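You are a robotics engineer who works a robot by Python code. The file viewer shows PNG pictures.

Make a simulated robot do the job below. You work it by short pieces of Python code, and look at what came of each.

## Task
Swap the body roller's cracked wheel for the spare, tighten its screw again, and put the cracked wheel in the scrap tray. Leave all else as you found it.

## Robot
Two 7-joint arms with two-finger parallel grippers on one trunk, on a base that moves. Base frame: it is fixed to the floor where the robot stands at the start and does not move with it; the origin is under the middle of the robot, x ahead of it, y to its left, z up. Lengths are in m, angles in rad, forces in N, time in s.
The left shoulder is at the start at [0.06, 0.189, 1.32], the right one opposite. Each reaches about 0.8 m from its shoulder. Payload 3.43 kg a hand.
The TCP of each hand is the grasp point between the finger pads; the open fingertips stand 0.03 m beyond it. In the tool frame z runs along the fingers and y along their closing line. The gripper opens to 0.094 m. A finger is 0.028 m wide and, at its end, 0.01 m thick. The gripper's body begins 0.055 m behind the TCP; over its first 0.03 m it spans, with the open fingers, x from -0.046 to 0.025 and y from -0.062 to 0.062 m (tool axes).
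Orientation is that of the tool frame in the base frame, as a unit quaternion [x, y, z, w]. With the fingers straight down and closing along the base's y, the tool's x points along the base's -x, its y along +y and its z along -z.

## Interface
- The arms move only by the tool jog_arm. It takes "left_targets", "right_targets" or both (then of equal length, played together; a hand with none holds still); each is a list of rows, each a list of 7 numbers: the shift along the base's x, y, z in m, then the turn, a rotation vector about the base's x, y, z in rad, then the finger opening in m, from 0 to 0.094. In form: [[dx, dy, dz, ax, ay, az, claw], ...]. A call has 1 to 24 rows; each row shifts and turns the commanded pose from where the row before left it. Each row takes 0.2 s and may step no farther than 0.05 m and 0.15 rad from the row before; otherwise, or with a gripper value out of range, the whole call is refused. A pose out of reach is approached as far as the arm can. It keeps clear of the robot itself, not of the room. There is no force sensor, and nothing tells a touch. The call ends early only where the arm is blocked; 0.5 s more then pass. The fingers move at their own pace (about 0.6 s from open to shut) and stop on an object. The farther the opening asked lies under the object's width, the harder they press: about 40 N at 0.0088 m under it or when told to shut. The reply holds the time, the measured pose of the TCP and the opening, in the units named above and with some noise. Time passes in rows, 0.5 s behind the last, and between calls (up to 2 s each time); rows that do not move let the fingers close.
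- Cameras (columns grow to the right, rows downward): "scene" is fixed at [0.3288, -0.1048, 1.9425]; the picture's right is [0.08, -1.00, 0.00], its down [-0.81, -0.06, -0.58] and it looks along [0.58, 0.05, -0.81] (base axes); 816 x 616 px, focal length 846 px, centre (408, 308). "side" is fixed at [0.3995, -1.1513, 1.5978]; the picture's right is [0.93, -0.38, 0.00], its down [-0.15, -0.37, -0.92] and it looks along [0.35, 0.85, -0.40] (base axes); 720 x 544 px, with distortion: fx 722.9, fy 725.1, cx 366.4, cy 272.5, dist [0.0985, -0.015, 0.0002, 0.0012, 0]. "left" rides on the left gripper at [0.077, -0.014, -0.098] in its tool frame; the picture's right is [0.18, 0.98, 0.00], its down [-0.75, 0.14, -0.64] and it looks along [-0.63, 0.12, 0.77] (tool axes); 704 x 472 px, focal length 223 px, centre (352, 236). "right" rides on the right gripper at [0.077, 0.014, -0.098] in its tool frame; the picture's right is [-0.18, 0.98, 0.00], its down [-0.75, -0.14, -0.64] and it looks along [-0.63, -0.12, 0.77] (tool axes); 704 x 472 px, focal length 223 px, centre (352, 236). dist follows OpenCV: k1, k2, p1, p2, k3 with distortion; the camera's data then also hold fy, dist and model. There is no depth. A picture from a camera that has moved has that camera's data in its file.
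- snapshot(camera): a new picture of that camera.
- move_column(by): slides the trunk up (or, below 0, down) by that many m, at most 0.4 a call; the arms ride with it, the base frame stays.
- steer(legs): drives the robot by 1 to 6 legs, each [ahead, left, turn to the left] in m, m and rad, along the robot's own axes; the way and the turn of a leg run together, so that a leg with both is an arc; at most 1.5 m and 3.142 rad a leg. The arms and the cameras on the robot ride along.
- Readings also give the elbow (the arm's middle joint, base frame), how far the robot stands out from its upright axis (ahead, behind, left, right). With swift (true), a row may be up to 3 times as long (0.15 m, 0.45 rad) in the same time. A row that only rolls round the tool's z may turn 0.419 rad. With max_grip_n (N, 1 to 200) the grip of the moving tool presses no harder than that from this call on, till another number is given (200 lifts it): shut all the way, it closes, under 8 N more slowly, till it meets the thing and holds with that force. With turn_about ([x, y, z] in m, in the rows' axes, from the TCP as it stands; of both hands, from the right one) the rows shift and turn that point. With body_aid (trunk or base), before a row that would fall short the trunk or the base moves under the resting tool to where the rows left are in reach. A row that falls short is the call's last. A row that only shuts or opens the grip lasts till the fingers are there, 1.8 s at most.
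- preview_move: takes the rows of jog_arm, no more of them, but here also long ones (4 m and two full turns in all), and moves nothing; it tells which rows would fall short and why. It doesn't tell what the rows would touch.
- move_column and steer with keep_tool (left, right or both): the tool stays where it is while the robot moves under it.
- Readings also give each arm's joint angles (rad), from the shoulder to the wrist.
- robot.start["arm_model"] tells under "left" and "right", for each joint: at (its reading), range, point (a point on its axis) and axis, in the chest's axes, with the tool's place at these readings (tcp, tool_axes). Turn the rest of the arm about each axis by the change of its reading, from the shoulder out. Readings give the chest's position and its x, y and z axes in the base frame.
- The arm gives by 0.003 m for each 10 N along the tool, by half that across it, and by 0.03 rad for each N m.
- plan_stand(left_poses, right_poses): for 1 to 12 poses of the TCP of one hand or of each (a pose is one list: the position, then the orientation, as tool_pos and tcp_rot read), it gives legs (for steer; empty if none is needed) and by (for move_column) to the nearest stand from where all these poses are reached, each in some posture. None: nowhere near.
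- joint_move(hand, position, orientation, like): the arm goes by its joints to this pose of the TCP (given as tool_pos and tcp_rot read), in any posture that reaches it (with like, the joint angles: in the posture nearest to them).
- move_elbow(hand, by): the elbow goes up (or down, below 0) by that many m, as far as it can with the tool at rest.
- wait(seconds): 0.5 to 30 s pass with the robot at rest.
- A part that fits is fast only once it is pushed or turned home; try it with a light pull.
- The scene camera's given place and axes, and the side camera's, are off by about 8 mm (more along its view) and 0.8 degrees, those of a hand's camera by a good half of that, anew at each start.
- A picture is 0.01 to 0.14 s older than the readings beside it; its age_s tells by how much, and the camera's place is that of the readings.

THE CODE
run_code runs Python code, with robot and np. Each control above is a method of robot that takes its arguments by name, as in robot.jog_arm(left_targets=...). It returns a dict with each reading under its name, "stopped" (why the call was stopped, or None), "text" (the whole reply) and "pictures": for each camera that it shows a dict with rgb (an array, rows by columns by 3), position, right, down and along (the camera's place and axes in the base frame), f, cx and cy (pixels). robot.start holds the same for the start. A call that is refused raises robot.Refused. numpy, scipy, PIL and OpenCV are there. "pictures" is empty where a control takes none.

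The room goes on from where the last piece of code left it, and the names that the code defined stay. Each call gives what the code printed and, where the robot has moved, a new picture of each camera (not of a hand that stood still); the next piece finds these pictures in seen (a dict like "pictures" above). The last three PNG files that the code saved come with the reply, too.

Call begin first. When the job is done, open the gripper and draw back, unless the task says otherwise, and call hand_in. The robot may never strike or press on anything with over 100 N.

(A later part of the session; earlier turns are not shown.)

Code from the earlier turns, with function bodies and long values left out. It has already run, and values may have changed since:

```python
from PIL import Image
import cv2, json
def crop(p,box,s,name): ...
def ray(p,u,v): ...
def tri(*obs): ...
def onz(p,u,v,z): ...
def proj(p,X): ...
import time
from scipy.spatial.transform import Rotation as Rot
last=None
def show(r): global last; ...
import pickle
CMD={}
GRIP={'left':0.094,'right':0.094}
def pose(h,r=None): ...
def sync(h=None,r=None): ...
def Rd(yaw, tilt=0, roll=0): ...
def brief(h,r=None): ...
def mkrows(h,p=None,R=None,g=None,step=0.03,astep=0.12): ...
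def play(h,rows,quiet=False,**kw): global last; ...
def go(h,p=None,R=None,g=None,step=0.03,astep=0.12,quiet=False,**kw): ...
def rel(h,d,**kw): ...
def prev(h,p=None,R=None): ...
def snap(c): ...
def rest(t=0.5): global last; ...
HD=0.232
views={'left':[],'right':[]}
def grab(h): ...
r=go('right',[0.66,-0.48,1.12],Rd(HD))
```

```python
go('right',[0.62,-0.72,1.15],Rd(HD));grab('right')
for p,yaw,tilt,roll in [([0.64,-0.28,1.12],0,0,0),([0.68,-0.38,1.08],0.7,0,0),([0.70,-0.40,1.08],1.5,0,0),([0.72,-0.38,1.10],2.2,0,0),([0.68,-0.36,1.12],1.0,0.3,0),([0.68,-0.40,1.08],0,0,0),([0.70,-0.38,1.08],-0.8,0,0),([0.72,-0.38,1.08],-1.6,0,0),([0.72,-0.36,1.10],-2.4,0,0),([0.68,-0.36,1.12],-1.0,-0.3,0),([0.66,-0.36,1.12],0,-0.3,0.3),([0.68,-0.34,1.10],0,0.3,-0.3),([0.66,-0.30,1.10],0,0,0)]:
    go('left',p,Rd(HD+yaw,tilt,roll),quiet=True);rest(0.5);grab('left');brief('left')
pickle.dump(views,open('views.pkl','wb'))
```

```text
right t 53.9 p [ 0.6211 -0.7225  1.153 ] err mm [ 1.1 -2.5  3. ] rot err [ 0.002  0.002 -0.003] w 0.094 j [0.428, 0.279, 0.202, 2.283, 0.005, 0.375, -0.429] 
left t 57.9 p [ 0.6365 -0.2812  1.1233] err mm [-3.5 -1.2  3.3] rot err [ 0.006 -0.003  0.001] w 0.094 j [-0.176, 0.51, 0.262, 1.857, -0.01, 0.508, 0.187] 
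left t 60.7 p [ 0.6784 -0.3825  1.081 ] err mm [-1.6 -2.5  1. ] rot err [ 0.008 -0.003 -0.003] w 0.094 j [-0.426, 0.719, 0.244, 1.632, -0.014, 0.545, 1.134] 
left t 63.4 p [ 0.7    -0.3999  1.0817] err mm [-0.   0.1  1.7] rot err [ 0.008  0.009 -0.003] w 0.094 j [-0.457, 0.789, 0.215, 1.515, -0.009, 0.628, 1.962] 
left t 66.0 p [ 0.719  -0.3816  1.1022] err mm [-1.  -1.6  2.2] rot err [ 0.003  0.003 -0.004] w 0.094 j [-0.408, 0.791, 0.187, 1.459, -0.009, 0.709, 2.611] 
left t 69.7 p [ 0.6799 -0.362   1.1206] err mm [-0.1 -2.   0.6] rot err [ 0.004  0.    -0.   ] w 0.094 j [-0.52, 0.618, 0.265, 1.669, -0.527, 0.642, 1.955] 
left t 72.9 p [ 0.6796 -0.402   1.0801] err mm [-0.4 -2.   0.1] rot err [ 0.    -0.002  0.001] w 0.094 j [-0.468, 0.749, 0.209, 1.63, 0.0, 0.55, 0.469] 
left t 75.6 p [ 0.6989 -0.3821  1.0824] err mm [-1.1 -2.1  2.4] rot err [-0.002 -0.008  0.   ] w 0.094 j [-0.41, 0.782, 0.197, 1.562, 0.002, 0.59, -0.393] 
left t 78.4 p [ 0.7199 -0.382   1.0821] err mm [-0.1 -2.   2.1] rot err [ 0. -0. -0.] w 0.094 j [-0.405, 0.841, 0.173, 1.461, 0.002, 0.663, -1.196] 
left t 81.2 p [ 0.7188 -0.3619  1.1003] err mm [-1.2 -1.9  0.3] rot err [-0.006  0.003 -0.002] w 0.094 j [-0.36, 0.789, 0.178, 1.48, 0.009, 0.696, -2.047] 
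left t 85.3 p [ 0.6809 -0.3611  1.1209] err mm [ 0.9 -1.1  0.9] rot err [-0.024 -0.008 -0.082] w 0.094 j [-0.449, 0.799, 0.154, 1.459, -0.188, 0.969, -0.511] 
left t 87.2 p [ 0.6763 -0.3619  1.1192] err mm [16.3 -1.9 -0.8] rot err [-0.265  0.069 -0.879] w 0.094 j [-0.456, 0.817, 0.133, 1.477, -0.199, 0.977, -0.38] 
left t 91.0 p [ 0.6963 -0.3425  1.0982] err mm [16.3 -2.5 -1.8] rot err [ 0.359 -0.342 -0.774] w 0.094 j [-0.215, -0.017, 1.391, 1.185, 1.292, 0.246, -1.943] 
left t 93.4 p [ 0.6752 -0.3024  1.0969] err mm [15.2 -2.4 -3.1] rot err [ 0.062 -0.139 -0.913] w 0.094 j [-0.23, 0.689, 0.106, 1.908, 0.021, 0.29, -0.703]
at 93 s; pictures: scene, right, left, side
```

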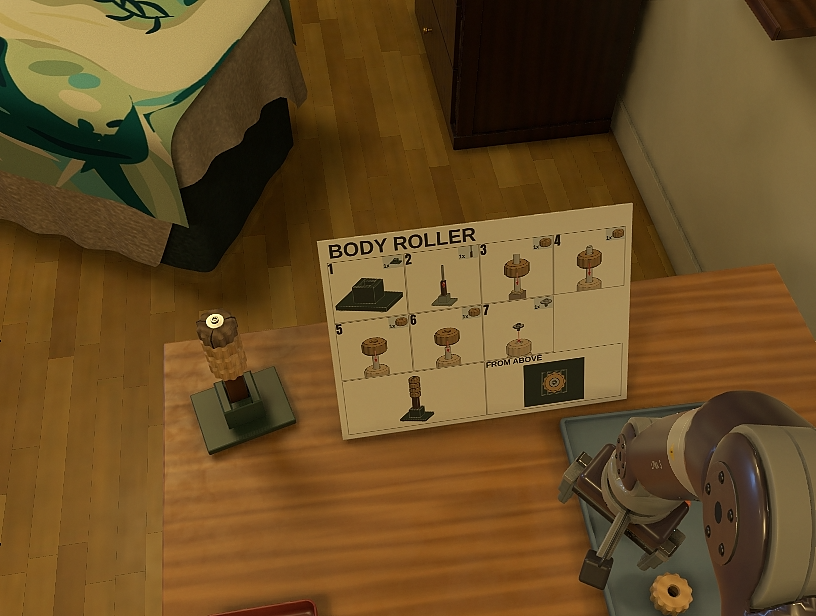

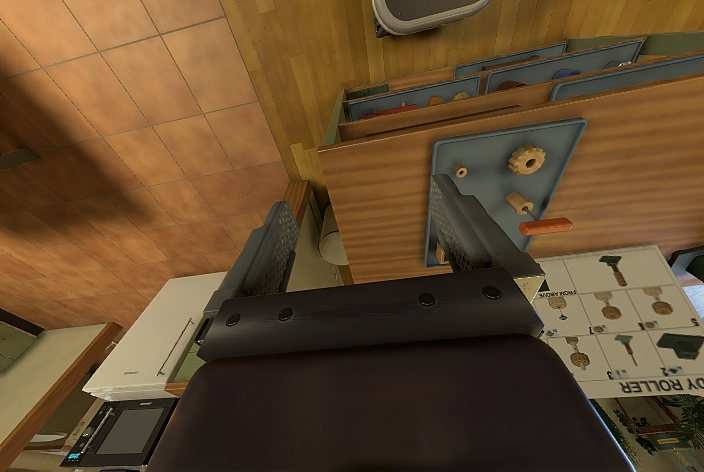

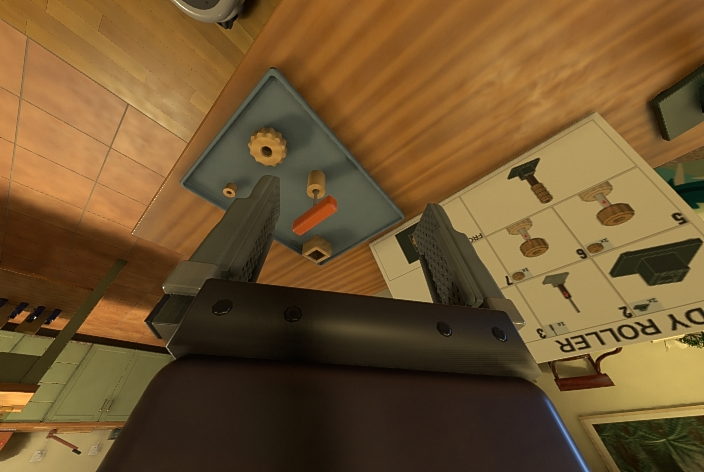

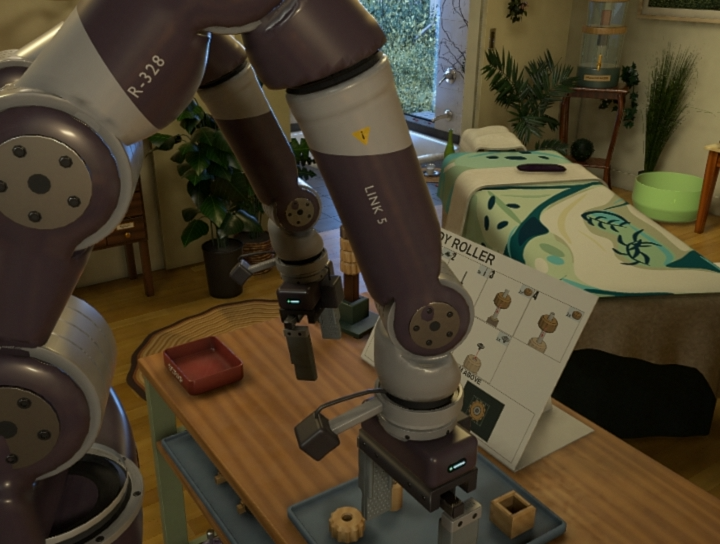

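```python
def play(h,rows,quiet=False,**kw):
    global last
    for i in range(0,len(rows),24):
        ch=rows[i:i+24]
        r=robot.jog_arm(**{h+'_targets':ch},**kw);last=r
        p,R=CMD[h]
        ta=kw.get('turn_about')
        if ta is not None: off=R.inv().apply(ta)
        for w in ch:
            R2=Rot.from_rotvec(w[3:6])*R
            p=p+np.array(w[:3])
            if ta is not None: p=p+R.apply(off)-R2.apply(off)
            R=R2
        CMD[h]=(p,R);GRIP[h]=ch[-1][6]
        pm,Rm=pose(h)
        extra=[k for k in r if k not in KNOWN and 'joints allow' not in k]
        if extra: print({k:r[k] for k in extra})
        if r['stopped'] or np.linalg.norm(pm-p)>0.012 or (Rm*R.inv()).magnitude()>0.06:
            brief(h);print(r['text']);sync(h);raise RuntimeError('stopped or short')
    if not quiet: brief(h)
    return r
KNOWN=set(robot.start.keys())
rest();sync()
go('left',[0.66,-0.30,1.12],Rd(HD));grab('left')
# nominal mounts
def Rc(p): 
    return Rot.from_matrix(np.array([p['right'],p['down'],p['along']]).T)
NOM={}
for h in views:
    Rs=Rot.concatenate([p['tR'].inv()*Rc(p) for p in views[h]]);ts=np.array([p['tR'].inv().apply(p['position']-p['tp']) for p in views[h]])
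    Rm=Rs.mean();NOM[h]=(ts.mean(0),Rm);print(h,ts.mean(0),ts.std(0),Rm.as_matrix().T,(Rs*Rm.inv()).as_rotvec().std(0))
MASK={}
for h in views:
    stck=np.array([cv2.GaussianBlur(p['rgb'],(5,5),0) for p in views[h]]).astype(float)
    m=np.full((472,704),255,np.uint8)
    if h=='right': poly=[(140,472),(195,355),(195,320),(205,295),(245,230),(275,195),(295,198),(303,230),(296,285),(440,268),(426,210),(430,168),(450,170),(485,200),(525,250),(550,275),(550,335),(645,472)]
    else: poly=[(90,472),(160,360),(140,322),(175,260),(230,195),(262,170),(284,175),(284,215),(268,280),(425,298),(410,235),(425,198),(442,200),(480,255),(530,320),(548,375),(612,472)]
    cv2.fillPoly(m,[np.array(poly)],0);MASK[h]=cv2.erode(m,np.ones((9,9),np.uint8))
sift=cv2.SIFT_create(contrastThreshold=0.015)
def feats(p,h):
    g=cv2.cvtColor(p['rgb'],cv2.COLOR_RGB2GRAY)
    k,d=sift.detectAndCompute(g,MASK[h]);return np.array([x.pt for x in k]),d
for h in views:
    for p in views[h]: p['kp'],p['de']=feats(p,h)
    print([len(p['kp']) for p in views[h]])
```

```text
left t 96.0 p [ 0.6614 -0.2991  1.1219] err mm [1.4 0.9 1.9] rot err [0.004 0.004 0.005] w 0.094 j [-0.229, 0.668, 0.077, 1.854, -0.007, 0.546, 0.239] 
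left [ 0.0769 -0.0137 -0.0984] [0.0008 0.0007 0.0012] [[ 0.1844  0.9829  0.0004]
 [-0.7531  0.1415 -0.6425]
 [-0.6315  0.1182  0.7663]] [0.0013 0.0019 0.0009]
right [ 0.0774  0.0145 -0.0977] [0.0007 0.001  0.0008] [[-0.1843  0.9829 -0.    ]
 [-0.7534 -0.1413 -0.6422]
 [-0.6312 -0.1183  0.7665]] [0.0014 0.0011 0.0013]
[1085, 880, 703, 755, 665, 922, 705, 713, 539, 506, 686, 677, 1065, 970, 830]
[1045, 772, 547, 531, 743, 771, 609, 648, 317, 505, 481, 859, 780, 742, 877]
at 96 s; pictures: scene, left, side
```

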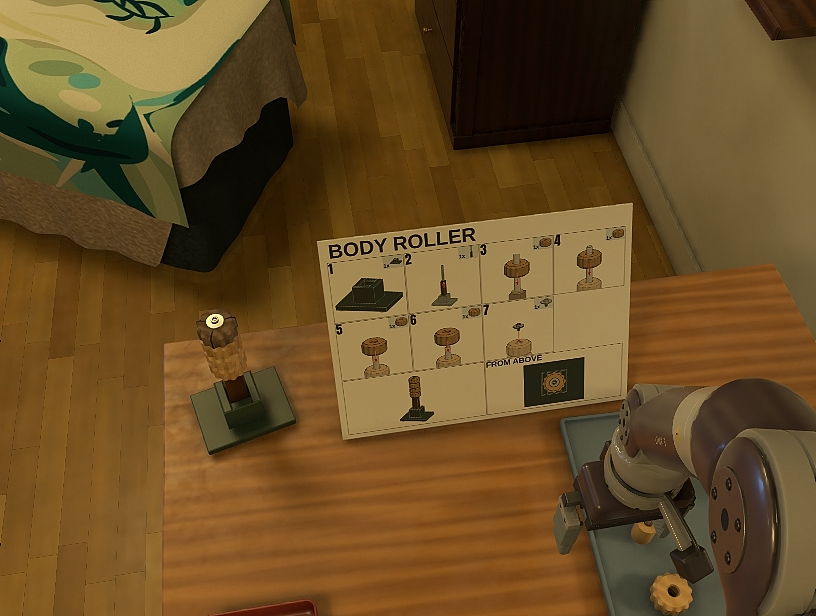

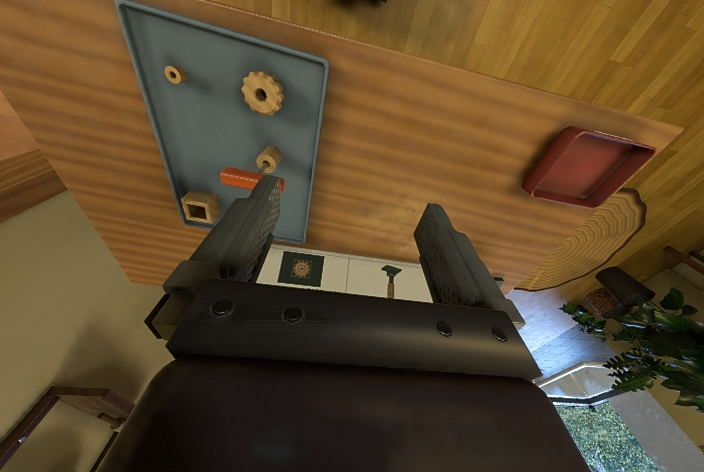

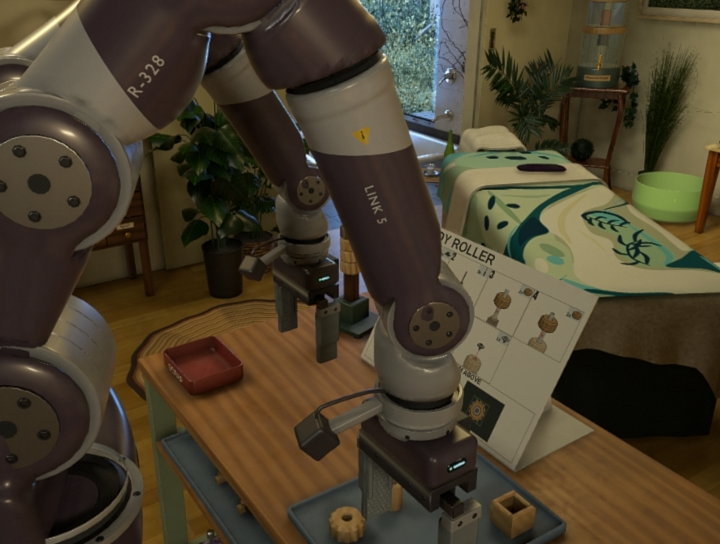

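```python
from scipy.optimize import least_squares
from scipy.sparse import lil_matrix
import itertools
def build_tracks(V,gate=0.03,minlen=3):
    bf=cv2.BFMatcher()
    par={}
    def find(a):
        while par.setdefault(a,a)!=a: a=par[a]
        return a
    dirs=[]
    for p in V:
        k=p['kp'];d=p['along']+((k[:,0:1]+.5-p['cx'])/p['f'])*p['right']+((k[:,1:2]+.5-p['cy'])/p['f'])*p['down'];dirs.append(d/np.linalg.norm(d,axis=1)[:,None])
    for i,j in itertools.combinations(range(len(V)),2):
        ms=bf.knnMatch(V[i]['de'],V[j]['de'],k=2);b=V[j]['position']-V[i]['position']
        for m,n in ms:
            if m.distance>0.72*n.distance: continue
            d1,d2=dirs[i][m.queryIdx],dirs[j][m.trainIdx]
            nn=np.cross(b,d1);nn/=np.linalg.norm(nn)
            if abs(nn@d2)>gate+0.004/np.linalg.norm(b)*np.linalg.norm(np.cross(d1,d2)): continue
            ka=(i,)+tuple(np.round(V[i]['kp'][m.queryIdx],2));kb=(j,)+tuple(np.round(V[j]['kp'][m.trainIdx],2))
            par[find(ka)]=find(kb)
    T={}
    for a in list(par): T.setdefault(find(a),[]).append(a)
    out=[]
    for t in T.values():
        if len(t)<minlen or len({a[0] for a in t})<len(t): continue
        X,e=tri(*[(V[a[0]],a[1]+.25,a[2]+.25) for a in t])
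        er=[np.linalg.norm(proj(V[a[0]],X)-np.array(a[1:])) for a in t]
        dep=[(X-V[a[0]]['position'])@V[a[0]]['along'] for a in t]
        if max(er)<8 and min(dep)>0.08 and max(dep)<5: out.append((X,t))
    return out
V=views['left']+views['right'];HI=np.array([0]*len(views['left'])+[1]*len(views['right']))
TR=build_tracks(V);print(len(TR),sum(len(t) for _,t in TR))
def BA(V,HI,TR,src='cam',sp=0.0007,sr=0.0015,off=0.25):
    nv=len(V);vi=np.array([a[0] for _,t in TR for a in t]);pi=np.array([k for k,(_,t) in enumerate(TR) for a in t]);uv=np.array([a[1:] for _,t in TR for a in t])+off
    hs=['left','right']
    if src=='cam': P0=np.array([p['position'] for p in V]);R0=Rot.concatenate([Rc(p) for p in V])
    else: P0=np.array([p['tp']+p['tR'].apply(NOM[hs[h]][0]) for p,h in zip(V,HI)]);R0=Rot.concatenate([p['tR']*NOM[hs[h]][1] for p,h in zip(V,HI)])
    X0=np.array([X for X,_ in TR])
    def cams(x):
        m=x[:12].reshape(2,6)[HI];d=x[12:12+6*nv].reshape(nv,6)
        return P0+R0.apply(m[:,:3])+d[:,:3],Rot.from_rotvec(d[:,3:])*R0*Rot.from_rotvec(m[:,3:])
    def res(x):
        Pc,Rr=cams(x);X=x[12+6*nv:].reshape(-1,3)
        c=np.einsum('nji,nj->ni',Rr.as_matrix()[vi],X[pi]-Pc[vi])
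        return (c[:,:2]/c[:,2:]*222.9+[352,236]-uv)
    x=np.r_[np.zeros(12+6*nv),X0.ravel()];nc=12+6*nv
    pw=np.r_[np.tile([1/.006]*3+[1/.01]*3,2),np.tile([1/sp]*3+[1/sr]*3,nv)]
    import scipy.sparse as sps, scipy.sparse.linalg as spl
    n=len(vi)
    for it in range(14):
        r0=res(x);e=np.linalg.norm(r0,axis=1);w=1/0.35/np.sqrt(1+(e/(3 if it<3 else 0.6))**2)
        rows=[];cols=[];vals=[]
        for kind,base,idx,k in [('m',0,HI[vi],6),('v',12,vi,6),('p',nc,pi,3)]:
            cnt={'m':2,'v':nv,'p':len(X0)}[kind]
            for a in range(k):
                x2=x.copy();x2[base+a:base+cnt*k:k]+=1e-6;J=(res(x2)-r0)/1e-6*w[:,None]
                for b in range(2): rows.append(np.arange(n)*2+b);cols.append(base+idx*k+a);vals.append(J[:,b])
        J=sps.csr_matrix((np.concatenate(vals),(np.concatenate(rows),np.concatenate(cols))),shape=(2*n,len(x)))
        H=(J.T@J+sps.diags(np.r_[pw**2,np.ones(len(x)-nc)*1.0])).tocsc();g=J.T@(r0*w[:,None]).ravel();g[:nc]+=pw**2*x[:nc]
        lu=spl.splu(H);x=x-lu.solve(g)
    cov=lu.solve(np.eye(len(x))[:,:12])[:12]
    e=np.linalg.norm(res(x),axis=1);d=x[12:nc].reshape(nv,6)
    print(src,'med err',np.median(e),'\nmount',x[:12].reshape(2,6)*1e3,'\nsd',np.sqrt(np.diag(cov))*1e3,'\nview sd',d.std(0)*1e3)
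    return x,cams(x)
xa,ca=BA(V,HI,TR,'cam');xb,cb=BA(V,HI,TR,'tool')
```

```text
622 2598
cam med err 0.25629984268543426 
mount [[-1.5652 -4.1129 -0.8371 -0.3505  5.1182 -0.0214]
 [-4.2443 -0.8071 -6.3322 -0.0314 -5.8607  3.775 ]] 
sd [0.2625 0.5269 0.6144 0.557  0.8231 0.9207 0.2682 0.519  0.6377 0.5798
 0.8056 0.9386] 
view sd [0.7059 0.4748 0.5112 0.9064 0.9519 0.8994]
tool med err 0.2595109277413593 
mount [[-1.8039 -3.2875 -1.5305 -0.2198  6.0013 -0.9299]
 [-4.3209  0.107  -6.9757  0.0373 -4.991   2.7277]] 
sd [0.2623 0.5261 0.614  0.5563 0.8234 0.9205 0.2682 0.5185 0.6374 0.5805
 0.8054 0.9385] 
view sd [0.4487 0.5775 0.4844 1.0258 0.9903 0.9974]
at 96 s; pictures: none, as the robot has not moved
```

```python
hs=['left','right']
def avgcam(p,h):
    q=dict(p);Pt=p['tp']+p['tR'].apply(NOM[h][0]);Rt=p['tR']*NOM[h][1]
    q['position']=(p['position']+Pt)/2;M=Rot.concatenate([Rc(p),Rt]).mean().as_matrix()
    q['right'],q['down'],q['along']=M.T;return q
VA=[avgcam(p,hs[h]) for p,h in zip(V,HI)]
xc,cc=BA(VA,HI,TR,'cam',sp=0.0005,sr=0.0012)
MNT={hs[i]:(NOM[hs[i]][0]+NOM[hs[i]][1].apply(xc[6*i:6*i+3]),NOM[hs[i]][1]*Rot.from_rotvec(xc[6*i+3:6*i+6])) for i in range(2)}
DM={hs[i]:xc[6*i:6*i+6] for i in range(2)}
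print({h:MNT[h][0] for h in hs})
def mkcam(P,R,rgb=None):
    M=R.as_matrix();return dict(position=P,right=M[:,0],down=M[:,1],along=M[:,2],f=222.9,cx=352.,cy=236.,rgb=rgb)
VB=[mkcam(cc[0][i],cc[1][i],V[i]['rgb']) for i in range(len(V))]
TC={h:mkcam(*MNT[h]) for h in hs}
from PIL import ImageDraw
def zoom(p,box,s,pts=(),lines=(),grid=10,gain=1):
    rgb=p['rgb'] if isinstance(p,dict) else p
    if gain!=1: rgb=(255*(rgb/255.)**(1/gain)).astype(np.uint8)
    box=[int(round(b)) for b in box]
    im=Image.fromarray(rgb).crop(box);im=im.resize((im.width*s,im.height*s),Image.BICUBIC);d=ImageDraw.Draw(im)
    f=lambda q:((q[0]-box[0])*s,(q[1]-box[1])*s)
    if grid:
        for u in range(-(-box[0]//grid)*grid,box[2],grid): x=f((u,0))[0];d.line([x,0,x,6],fill='white');d.text((x+2,6),str(u),fill='white')
        for v in range(-(-box[1]//grid)*grid,box[3],grid): y=f((0,v))[1];d.line([0,y,6,y],fill='white');d.text((8,y-5),str(v),fill='white')
    for q in pts: x,y=f(q);d.line([x-4,y,x+4,y],fill='cyan');d.line([x,y-4,x,y+4],fill='cyan')
    for l in lines: d.line([f(q) for q in l],fill='lime')
    return im
def sheet(ims,name,cols=None):
    cols=cols or len(ims);w=max(i.width for i in ims);h=max(i.height for i in ims);rows=-(-len(ims)//cols)
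    o=Image.new('RGB',(w*cols,h*rows))
    for k,i in enumerate(ims): o.paste(i,((k%cols)*w,(k//cols)*h))
    o.save(name)
ims=[]
for h in hs:
    pts=[proj(TC[h],[x,y,z]) for x in(-.014,.014) for y in(-.047,.047) for z in(.03,0)]
    ims.append(zoom(views[h][0],(220,160,500,290),5,pts,gain=1.5))
sheet(ims,'a.png',1)
sheet([zoom(VB[i],np.r_[proj(VB[i],[.745,-.385,.9])-50,proj(VB[i],[.745,-.385,.9])+50],4) for i in [1,2,3,6,7,8,9,11,12]],'b.png',3)
```

```text
cam med err 0.2606005744548191 
mount [[-1.7376 -3.7075 -1.1652 -0.3038  5.7172 -0.5735]
 [-4.3058 -0.3248 -6.6405 -0.0158 -5.2944  3.0966]] 
sd [0.2082 0.4013 0.4693 0.4858 0.6653 0.7467 0.2125 0.3969 0.4884 0.5058
 0.6495 0.7584] 
view sd [0.4254 0.377  0.2914 0.6652 0.7453 0.7124]
{'left': array([ 0.0801, -0.0161, -0.0969]), 'right': array([ 0.0826,  0.0111, -0.1026])}
at 96 s; pictures: a.png, b.png
```

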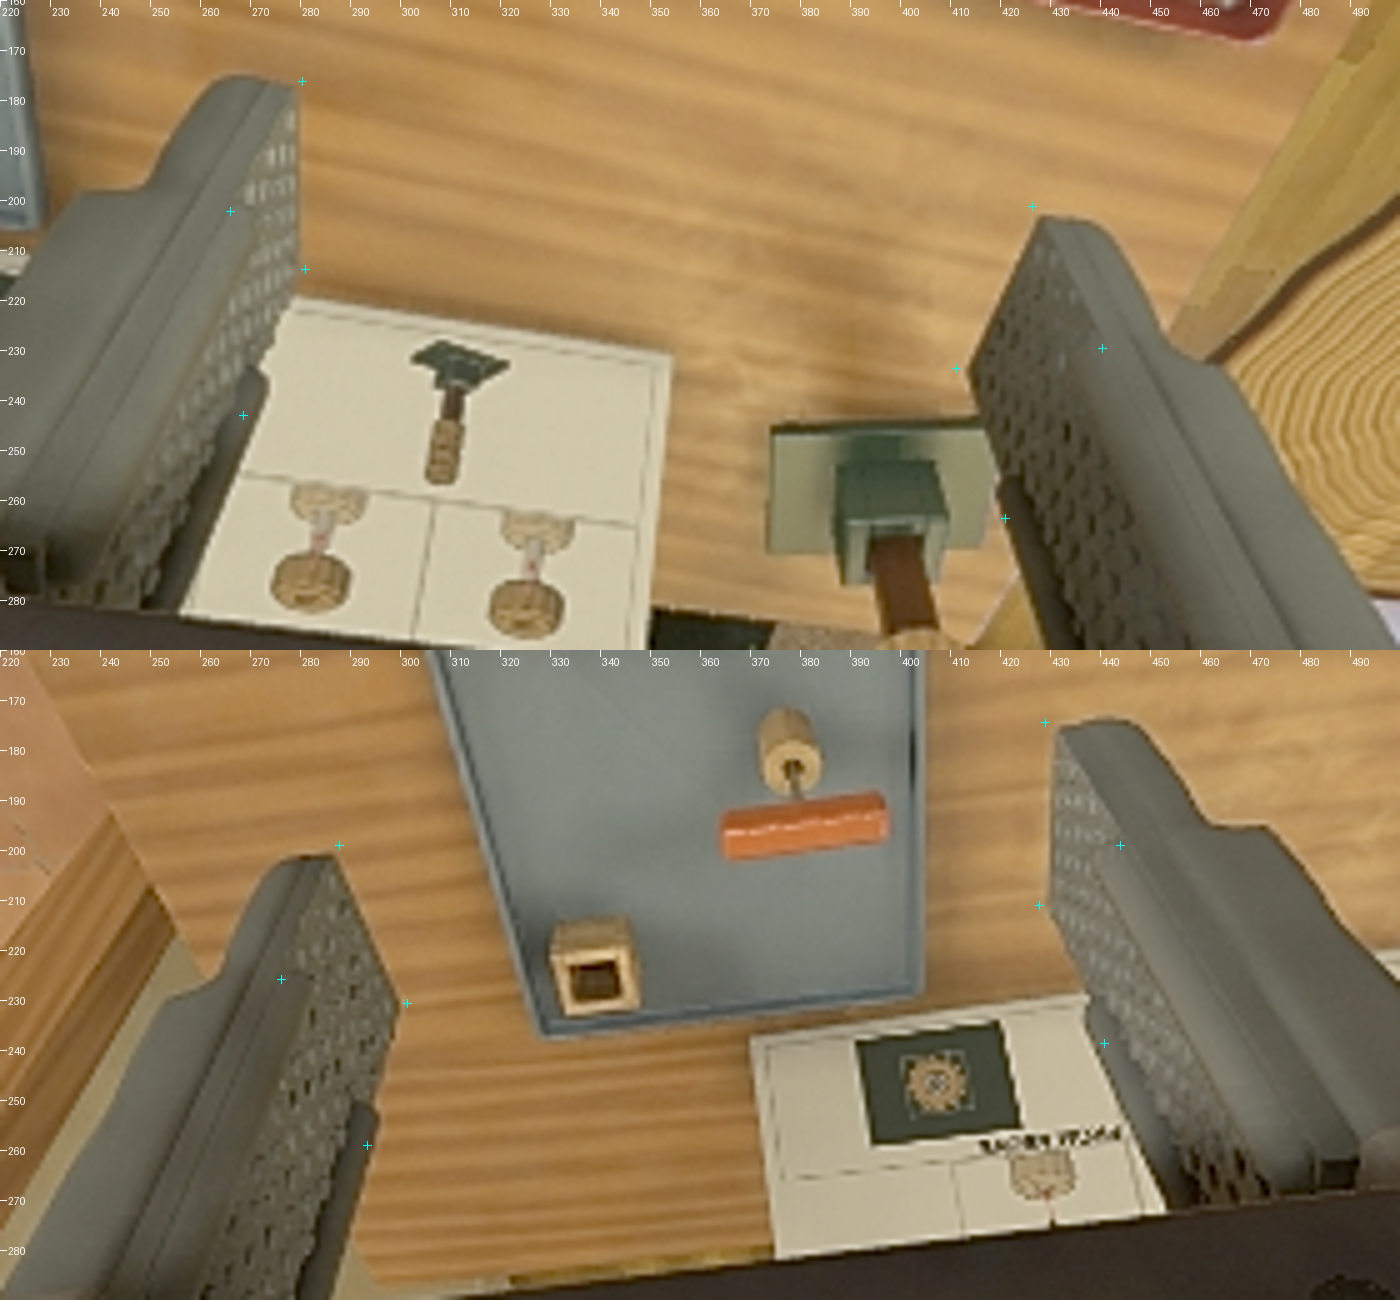

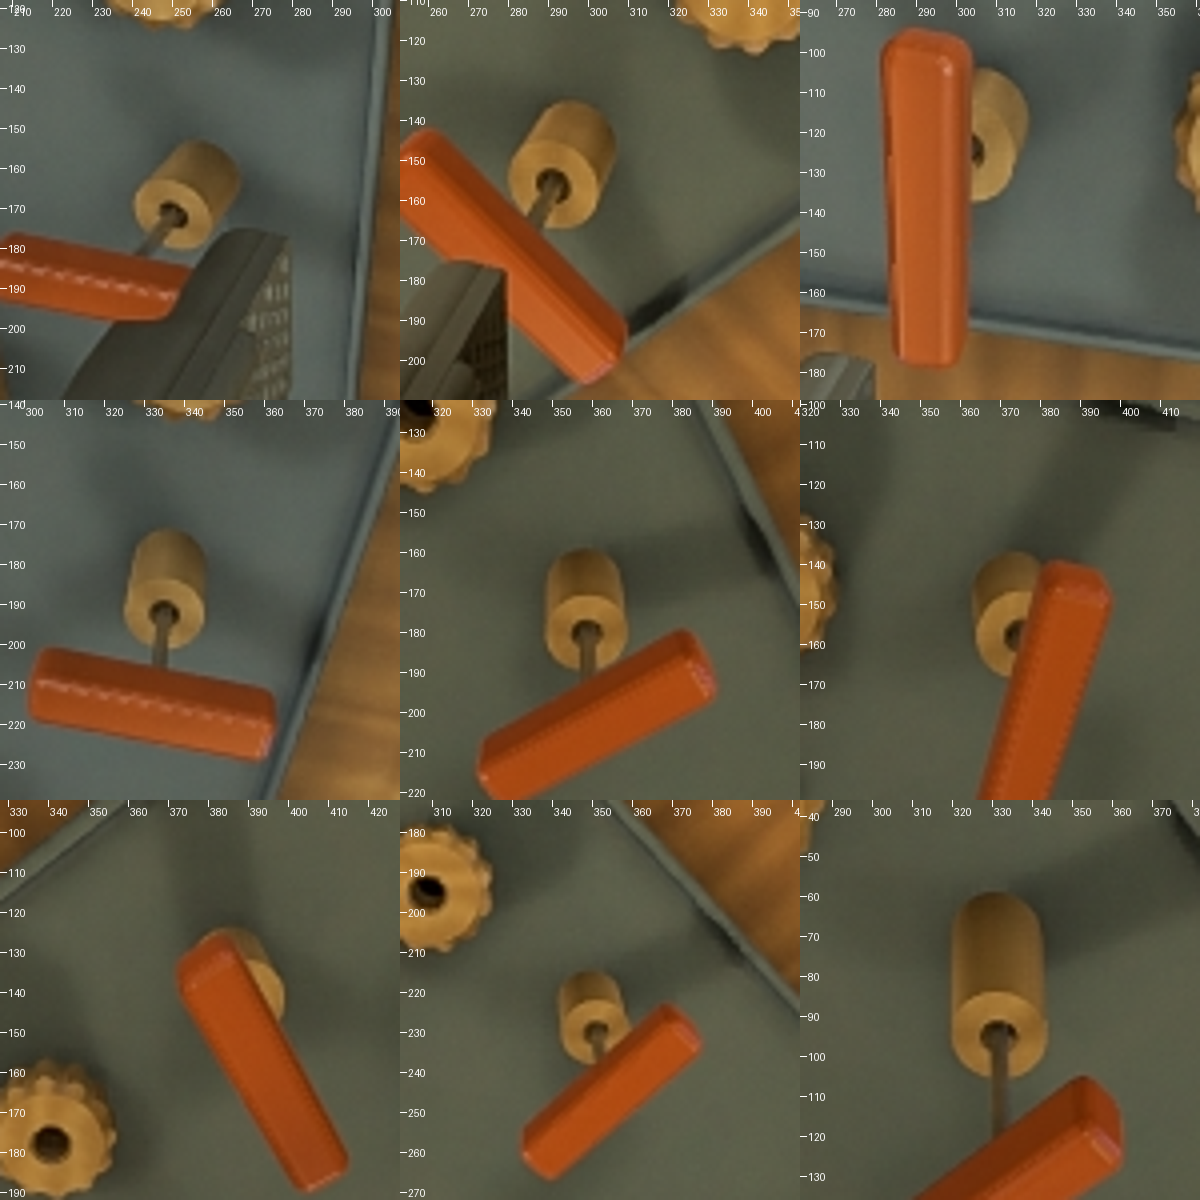

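```python
def projn(p,X):
    r=np.asarray(X)-p['position'];z=r@p['along']
    return np.stack([p['cx']+p['f']*(r@p['right'])/z,p['cy']+p['f']*(r@p['down'])/z],-1)
ANG=np.linspace(0,2*np.pi,24,endpoint=False);DIRS=np.c_[np.cos(ANG),np.sin(ANG)]
def orange(p,c,rad=60,up=4):
    u,v=proj(p,c);x0,y0=max(0,int(u-rad)),max(0,int(v-rad))
    im=cv2.resize(p['rgb'][y0:int(v+rad),x0:int(u+rad)],None,fx=up,fy=up,interpolation=cv2.INTER_CUBIC).astype(float)
    m=((im[...,1]/(im[...,0]+1)<0.58)&(im[...,0]>70)).astype(np.uint8)
    m=cv2.morphologyEx(m,cv2.MORPH_OPEN,np.ones((9,9)))
    n,lab,stt,_=cv2.connectedComponentsWithStats(m)
    if n<2: return None
    k=1+np.argmax(stt[1:,4]);ys,xs=np.nonzero(lab==k)
    return np.c_[(xs+.5)/up+x0,(ys+.5)/up+y0]
sph=np.array([[np.cos(a)*np.cos(b),np.sin(a)*np.cos(b),np.sin(b)] for a in np.linspace(0,2*np.pi,12,endpoint=False) for b in np.linspace(-1.57,1.57,7)])
def boxpts(c,R,dim,r):
    cs=np.array(list(itertools.product([-1,1],repeat=3)))*(np.array(dim)/2-r)
    return c+R.apply((cs[:,None]+r*sph[None]).reshape(-1,3))
obs=[]
for i,p in enumerate(VB):
    q=orange(p,[.753,-.385,.945])
    if q is None: continue
    mk=MASK[hs[HI[i]]];qi=q.astype(int)
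    if (mk[qi[:,1],qi[:,0]]==0).any(): continue
    obs.append((i,(q@DIRS.T).max(0)))
print([i for i,_ in obs])
def rs(x): 
    X=boxpts(x[:3],Rot.from_euler('xyz',x[3:6]),x[6:9],0.003)
    return np.concatenate([(projn(VB[i],X)@DIRS.T).max(0)-s for i,s in obs])
f=least_squares(rs,[.753,-.385,.945,0,0,0.1,0.016,0.07,0.018],loss='soft_l1',f_scale=0.4,x_scale=[.001]*3+[.02]*3+[.001]*3);KEY0=f.x;print(f.x,np.abs(f.fun).reshape(len(obs),-1).mean(1))
print('holder top',tri((VB[1],247.5,171.5),(VB[2],291.5,156.3),(VB[6],335,193.3),(VB[7],358.7,180),(VB[11],349.5,229.7),(VB[12],331,94.5)))
sheet([zoom(VB[i],np.r_[proj(VB[i],[.67,-.41,.87])-35,proj(VB[i],[.67,-.41,.87])+35],5) for i in [2,3,6,7,9,12,17,18,19,21,22,23]],'b.png',4)
```

```text
[0, 4, 5, 6, 7, 8, 9, 10, 11, 12, 13, 15, 17, 18, 20, 22, 23, 24, 27, 29]
[ 0.757  -0.3937  0.9522  0.0058 -0.0198  0.1957  0.0161  0.0729  0.0191] [0.4217 0.3183 1.0371 0.4295 0.266  0.3757 0.4746 0.2276 0.2057 0.4694
 0.2472 0.5098 0.2061 0.676  0.2503 0.2988 0.6122 0.5193 0.4009 0.5367]
holder top (array([ 0.7553, -0.3945,  0.899 ]), [0.0027, 0.0004, 0.0013, 0.0013, 0.0015, 0.002])
at 96 s; pictures: b.png
```

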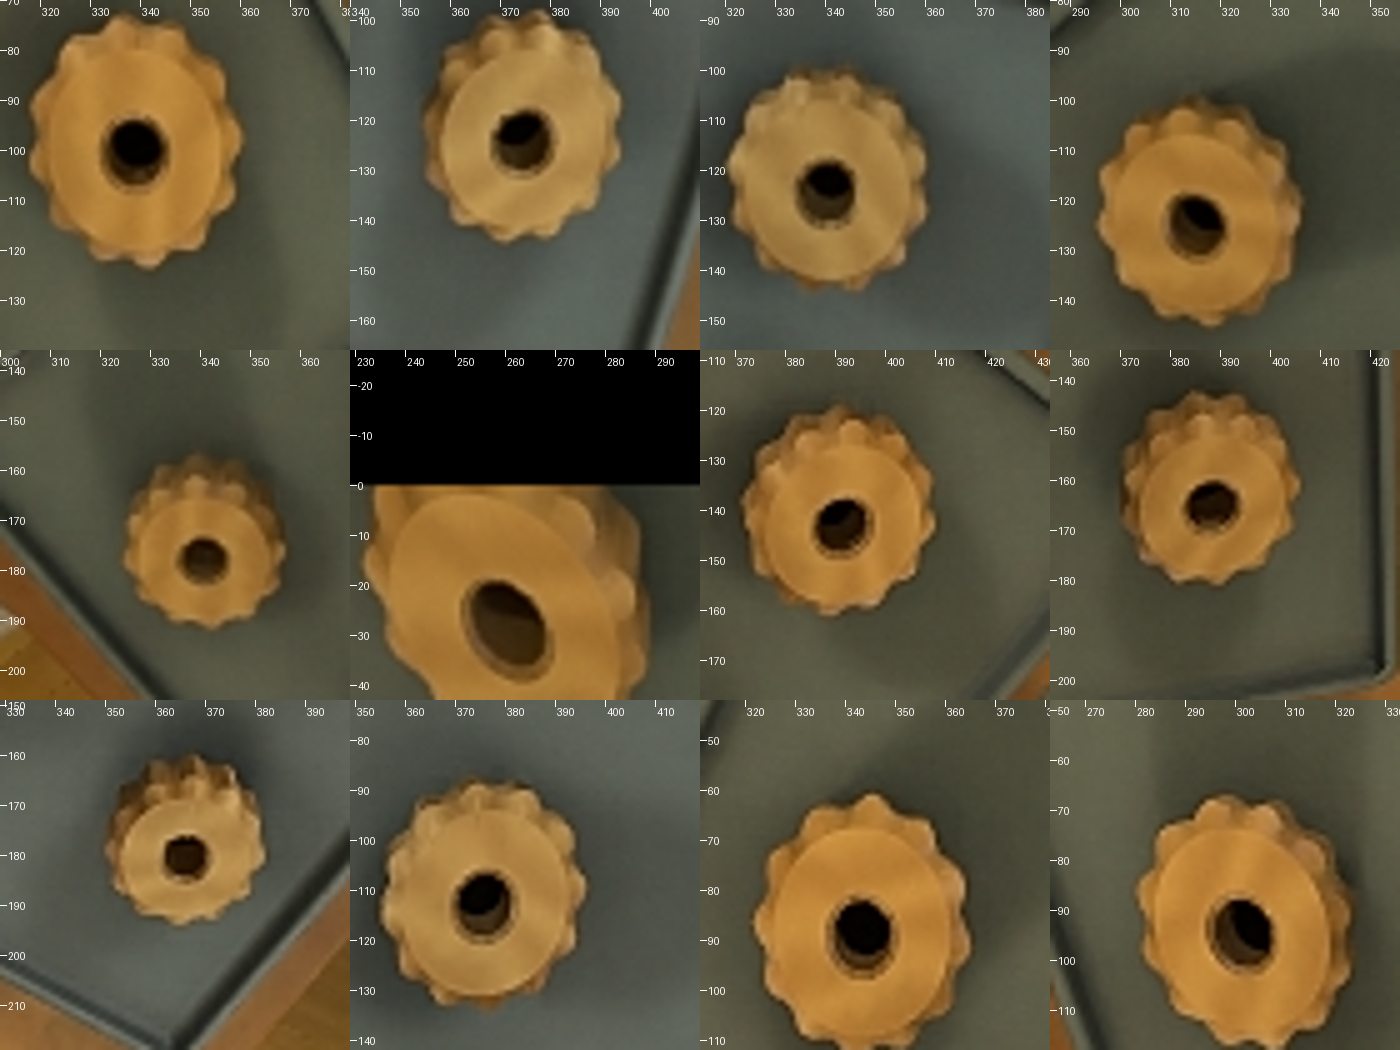

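```python
SH={}
def mont(items,name='a.png',cols=4,rad=35,s=5,gain=1,lines=None,pts=None,grid=0):
    ims=[];meta=[]
    for p,X in items:
        c=proj(p,X) if len(X)==3 else np.array(X);b=np.round(np.r_[c-rad,c+rad]).astype(int);b[2:]=b[:2]+2*rad
        ims.append(zoom(p,b,s,pts=[proj(p,q) for q in (pts or [])],lines=[[proj(p,q) for q in l] for l in (lines or [])],grid=grid,gain=gain));meta.append((p,b))
    sheet(ims,name,min(cols,len(ims)));SH[name]=(meta,min(cols,len(ims)),2*rad*s,s)
def at(x,y,name='a.png'):
    meta,cols,W,s=SH[name];k=int(y//W)*cols+int(x//W);p,b=meta[k];return (p,b[0]+(x%W)/s,b[1]+(y%W)/s)
def circ(c,r,n=40,R=None):
    a=np.linspace(0,2*np.pi,n+1);d=np.c_[r*np.cos(a),r*np.sin(a),0*a]
    return np.array(c)+(d if R is None else R.apply(d))
mont([(VB[i],[.67,-.41,.87]) for i in [2,3,6,7,9,12,17,18,19,21,22,23]],'b.png')
print('spare',tri(*[at(x,y,'b.png') for x,y in [(134,152),(523,141),(828,193),(1196,226),(203,560),(505,625),(842,525),(1212,505),(185,859),(484,907),(862,936),(1241,935)]]))
mont([(VB[i],[.745,-.385,.9]) for i in [1,2,3,6,7,8,9,11,12]],'b.png',3,50,4)
print('holder',tri(*[at(x,y,'b.png') for x,y in [(173,215),(554,186),(165,614),(587,633),(596,1035),(999,1035)]]))
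mont([(VB[i],[.70,-.52,.87]) for i in [2,3,6,7,17,18,21,22]],'a.png',4,20,8)
```

```text
spare (array([ 0.6754, -0.4198,  0.8808]), [0.0004, 0.0011, 0.0002, 0.0003, 0.0007, 0.0003, 0.0003, 0.0003, 0.0002, 0.0004, 0.0001, 0.001])
holder (array([ 0.7574, -0.3939,  0.8955]), [0.0003, 0.0002, 0.0003, 0.0001, 0.0009, 0.0005])
at 96 s; pictures: b.png, a.png
```

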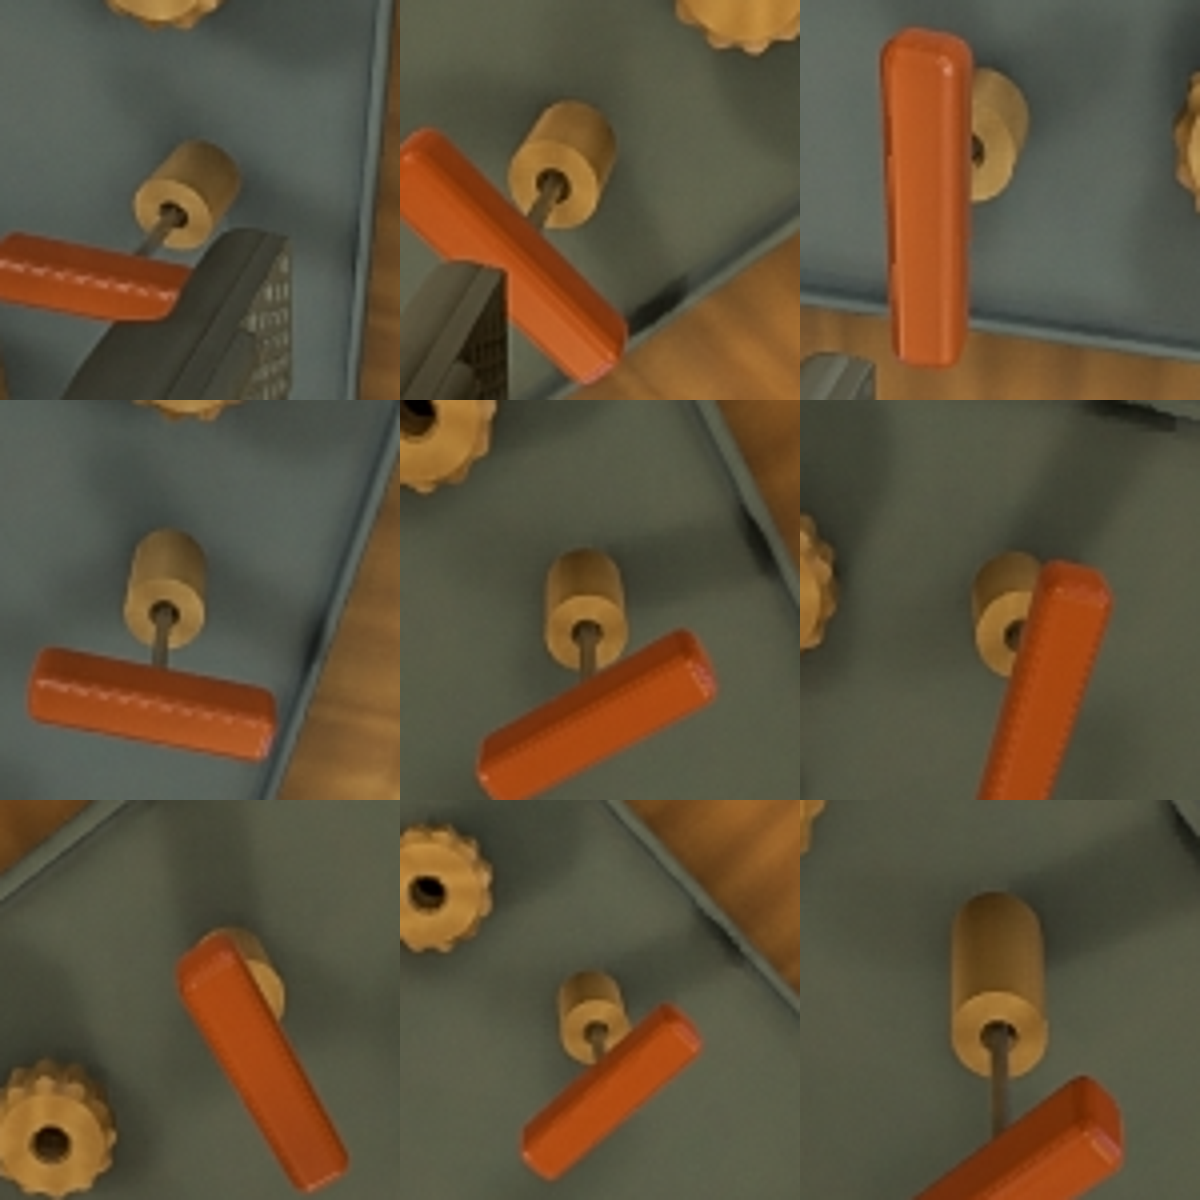

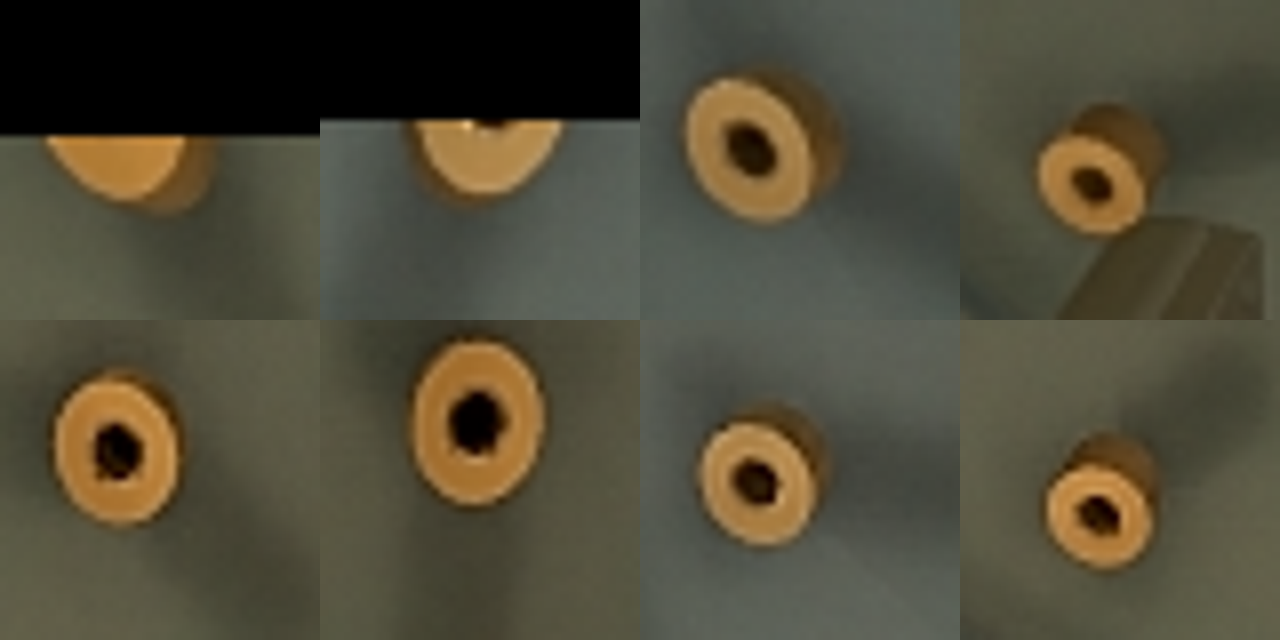

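```python
SPARE=np.array([0.6754,-0.4198,0.8808]);KH=np.array([0.7574,-0.3939,0.8955])
SHOLD,e=tri(*[at(x,y) for x,y in [(751,149),(1092,184),(118,451),(477,422),(757,482),(1099,515)]]);print('screw holder',SHOLD,e)
XP=xc[12+6*len(V):].reshape(-1,3)
m=(XP[:,0]>.5)&(XP[:,0]<1)&(XP[:,1]>-.7)&(XP[:,1]<.2)&(XP[:,2]>.8)&(XP[:,2]<.87);print(np.sort(XP[m,2]))
L=[circ(SPARE,.0075),circ(SPARE,.02),circ(SPARE-[0,0,.026],.0235),circ(KH,.0125),circ(KH-[0,0,.04],.0125),circ(KH,.0045),circ(SHOLD,.009),circ(SHOLD,.0035),circ(SHOLD-[0,0,.018],.009)]
mont([(VB[0],SPARE),(VB[12],KH),(VB[1],SPARE),(VB[13],SPARE),(VB[29],SPARE),(VB[7],SHOLD)],'a.png',3,30,8,lines=L)
```

```text
screw holder [ 0.7009 -0.5268  0.8714] [0.0001, 0.0002, 0.0001, 0.0001, 0.0, 0.0001]
[0.8004 0.8163 0.8376 0.8382 0.8386 0.8397 0.8398 0.8419 0.8421 0.8424
 0.8435 0.8435 0.8436 0.8436 0.8437 0.8441 0.8442 0.8446 0.8449 0.8449
 0.845  0.845  0.8451 0.8454 0.8455 0.8455 0.8456 0.8457 0.8458 0.8458
 0.8463 0.8463 0.8463 0.8467 0.8468 0.8469 0.847  0.8472 0.8476 0.8476
 0.8477 0.8477 0.8479 0.848  0.8481 0.8482 0.8482 0.8482 0.8482 0.8483
 0.8484 0.8484 0.8484 0.8484 0.8484 0.8485 0.8485 0.8485 0.8487 0.8487
 0.8487 0.8487 0.8487 0.8488 0.8488 0.8489 0.8489 0.8489 0.8489 0.849
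 0.849  0.8491 0.8491 0.8493 0.8494 0.8494 0.8495 0.8495 0.8497 0.8497
 0.8499 0.8499 0.85   0.85   0.85   0.8501 0.8502 0.8503 0.8507 0.8507
 0.8507 0.8509 0.8509 0.8509 0.8509 0.851  0.8511 0.8511 0.8511 0.8511
 0.8511 0.8512 0.8514 0.8515 0.8515 0.8517 0.8518 0.8518 0.852  0.852
 0.852  0.8521 0.8522 0.8522 0.8522 0.8527 0.853  0.8532 0.8533 0.8535
 0.8537 0.8537 0.8542 0.8547 0.8548 0.8548 0.8549 0.855  0.8553 0.8557
 0.8564 0.8565 0.8565 0.8567 0.857  0.8573 0.8573 0.8578 0.8582 0.8582
 0.8588 0.8589 0.859  0.859  0.8591 0.8591 0.8592 0.8596 0.8598 0.86
 0.8601 0.8602 0.8604 0.8615 0.8618 0.8618 0.8624 0.863  0.863  0.8631
 0.8637 0.8642 0.8642 0.8646 0.8648 0.8651 0.8653 0.8653 0.8654 0.8655
 0.866  0.8662 0.8666 0.8667 0.8667 0.8668 0.8672 0.8679 0.868  0.8683
 0.8684 0.8691 0.8691]
at 96 s; pictures: a.png
```

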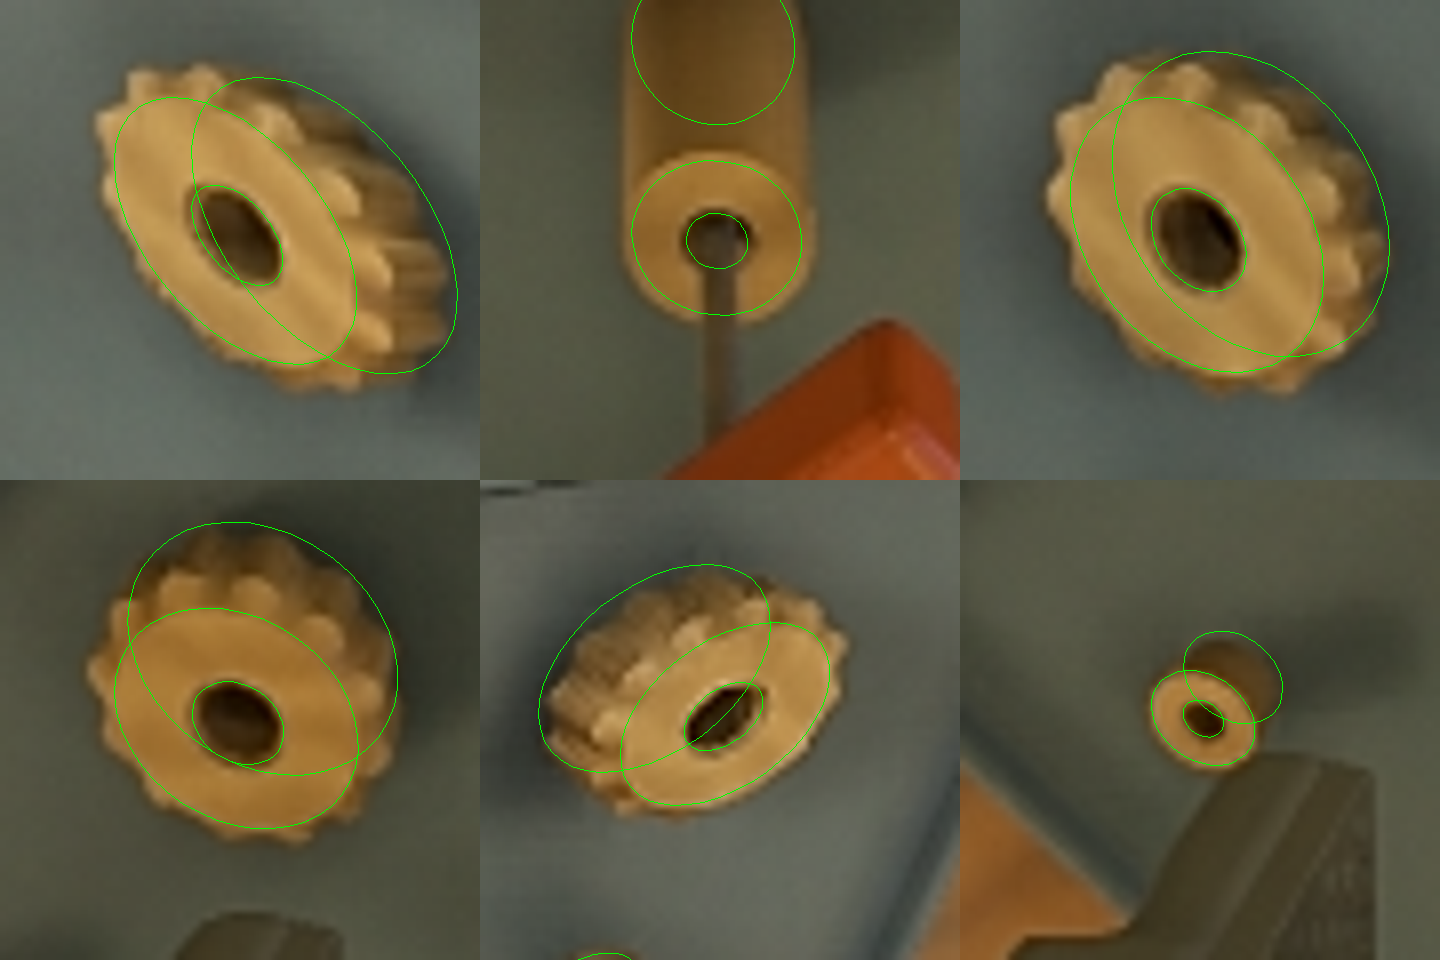

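```python
go('left',[0.64,-0.18,1.14],Rd(HD))
go('right',[SPARE[0],SPARE[1]-0.1,1.08],Rd(HD))
go('right',[SPARE[0],SPARE[1],0.96],Rd(HD))
t0=time.time()
for i in range(12):
    r=rest();p=snap('right');Rt=Rc(p)*NOM['right'][1].inv();pt=p['position']-Rt.apply(NOM['right'][0])
    print(r['time_s'],np.round((pose('right')[0]-CMD['right'][0])*1e3,1),np.round((pt-CMD['right'][0])*1e3,1),np.round((Rt*CMD['right'][1].inv()).as_rotvec()*1e3,1),r['right_joint angles'])
print(time.time()-t0)
```

```text
left t 98.0 p [ 0.6421 -0.1798  1.1414] err mm [2.1 0.2 1.4] rot err [0.002 0.002 0.007] w 0.094 j [0.077, 0.616, 0.077, 1.859, -0.002, 0.59, -0.068] 
right t 100.6 p [ 0.6753 -0.5185  1.0774] err mm [-0.1  1.3 -2.6] rot err [-0.008 -0.003  0.005] w 0.094 j [-0.199, 0.613, 0.271, 1.916, -0.019, 0.339, 0.215] 
right t 102.4 p [ 0.6749 -0.4183  0.9566] err mm [-0.5  1.5 -3.4] rot err [-0.01  -0.001  0.005] w 0.094 j [-0.422, 1.04, 0.278, 1.529, -0.028, 0.295, 0.445] 
102.9 [-0.1  1.5 -3.3] [-0.4  0.4 -4.5] [-5.6 -2.1  3.3] [-0.421, 1.038, 0.278, 1.531, -0.024, 0.293, 0.442]
103.4 [-0.1  1.4 -3.2] [-0.4  0.4 -4.4] [-5.5 -2.2  3.4] [-0.421, 1.038, 0.278, 1.531, -0.024, 0.293, 0.442]
103.9 [-0.2  1.4 -3.2] [-0.5  0.3 -4.4] [-5.5 -2.2  3.5] [-0.421, 1.038, 0.278, 1.531, -0.024, 0.293, 0.442]
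104.4 [-0.2  1.4 -3.2] [-0.5  0.3 -4.4] [-5.5 -2.2  3.5] [-0.421, 1.038, 0.278, 1.531, -0.024, 0.293, 0.442]
104.9 [-0.2  1.4 -3.2] [-0.5  0.3 -4.4] [-5.5 -2.2  3.5] [-0.421, 1.038, 0.278, 1.531, -0.024, 0.293, 0.442]
105.4 [-0.2  1.4 -3.2] [-0.5  0.3 -4.4] [-5.5 -2.2  3.4] [-0.421, 1.038, 0.278, 1.531, -0.024, 0.293, 0.442]
105.9 [-0.2  1.4 -3.2] [-0.5  0.3 -4.4] [-5.5 -2.2  3.4] [-0.421, 1.038, 0.278, 1.531, -0.024, 0.293, 0.442]
106.4 [-0.2  1.4 -3.2] [-0.5  0.3 -4.4] [-5.5 -2.2  3.4] [-0.421, 1.038, 0.278, 1.531, -0.024, 0.293, 0.442]
107.0 [-0.2  1.4 -3.2] [-0.4  0.3 -4.4] [-5.4 -2.2  3.4] [-0.421, 1.038, 0.278, 1.531, -0.024, 0.293, 0.442]
107.5 [-0.2  1.4 -3.2] [-0.5  0.3 -4.4] [-5.5 -2.2  3.5] [-0.421, 1.038, 0.278, 1.531, -0.024, 0.293, 0.442]
108.0 [-0.2  1.4 -3.2] [-0.5  0.3 -4.4] [-5.5 -2.2  3.4] [-0.421, 1.038, 0.278, 1.531, -0.024, 0.293, 0.442]
108.5 [-0.2  1.4 -3.2] [-0.5  0.3 -4.4] [-5.5 -2.2  3.5] [-0.421, 1.038, 0.278, 1.531, -0.024, 0.293, 0.442]
22.000768899917603
at 108 s; pictures: scene, right, left, side
```

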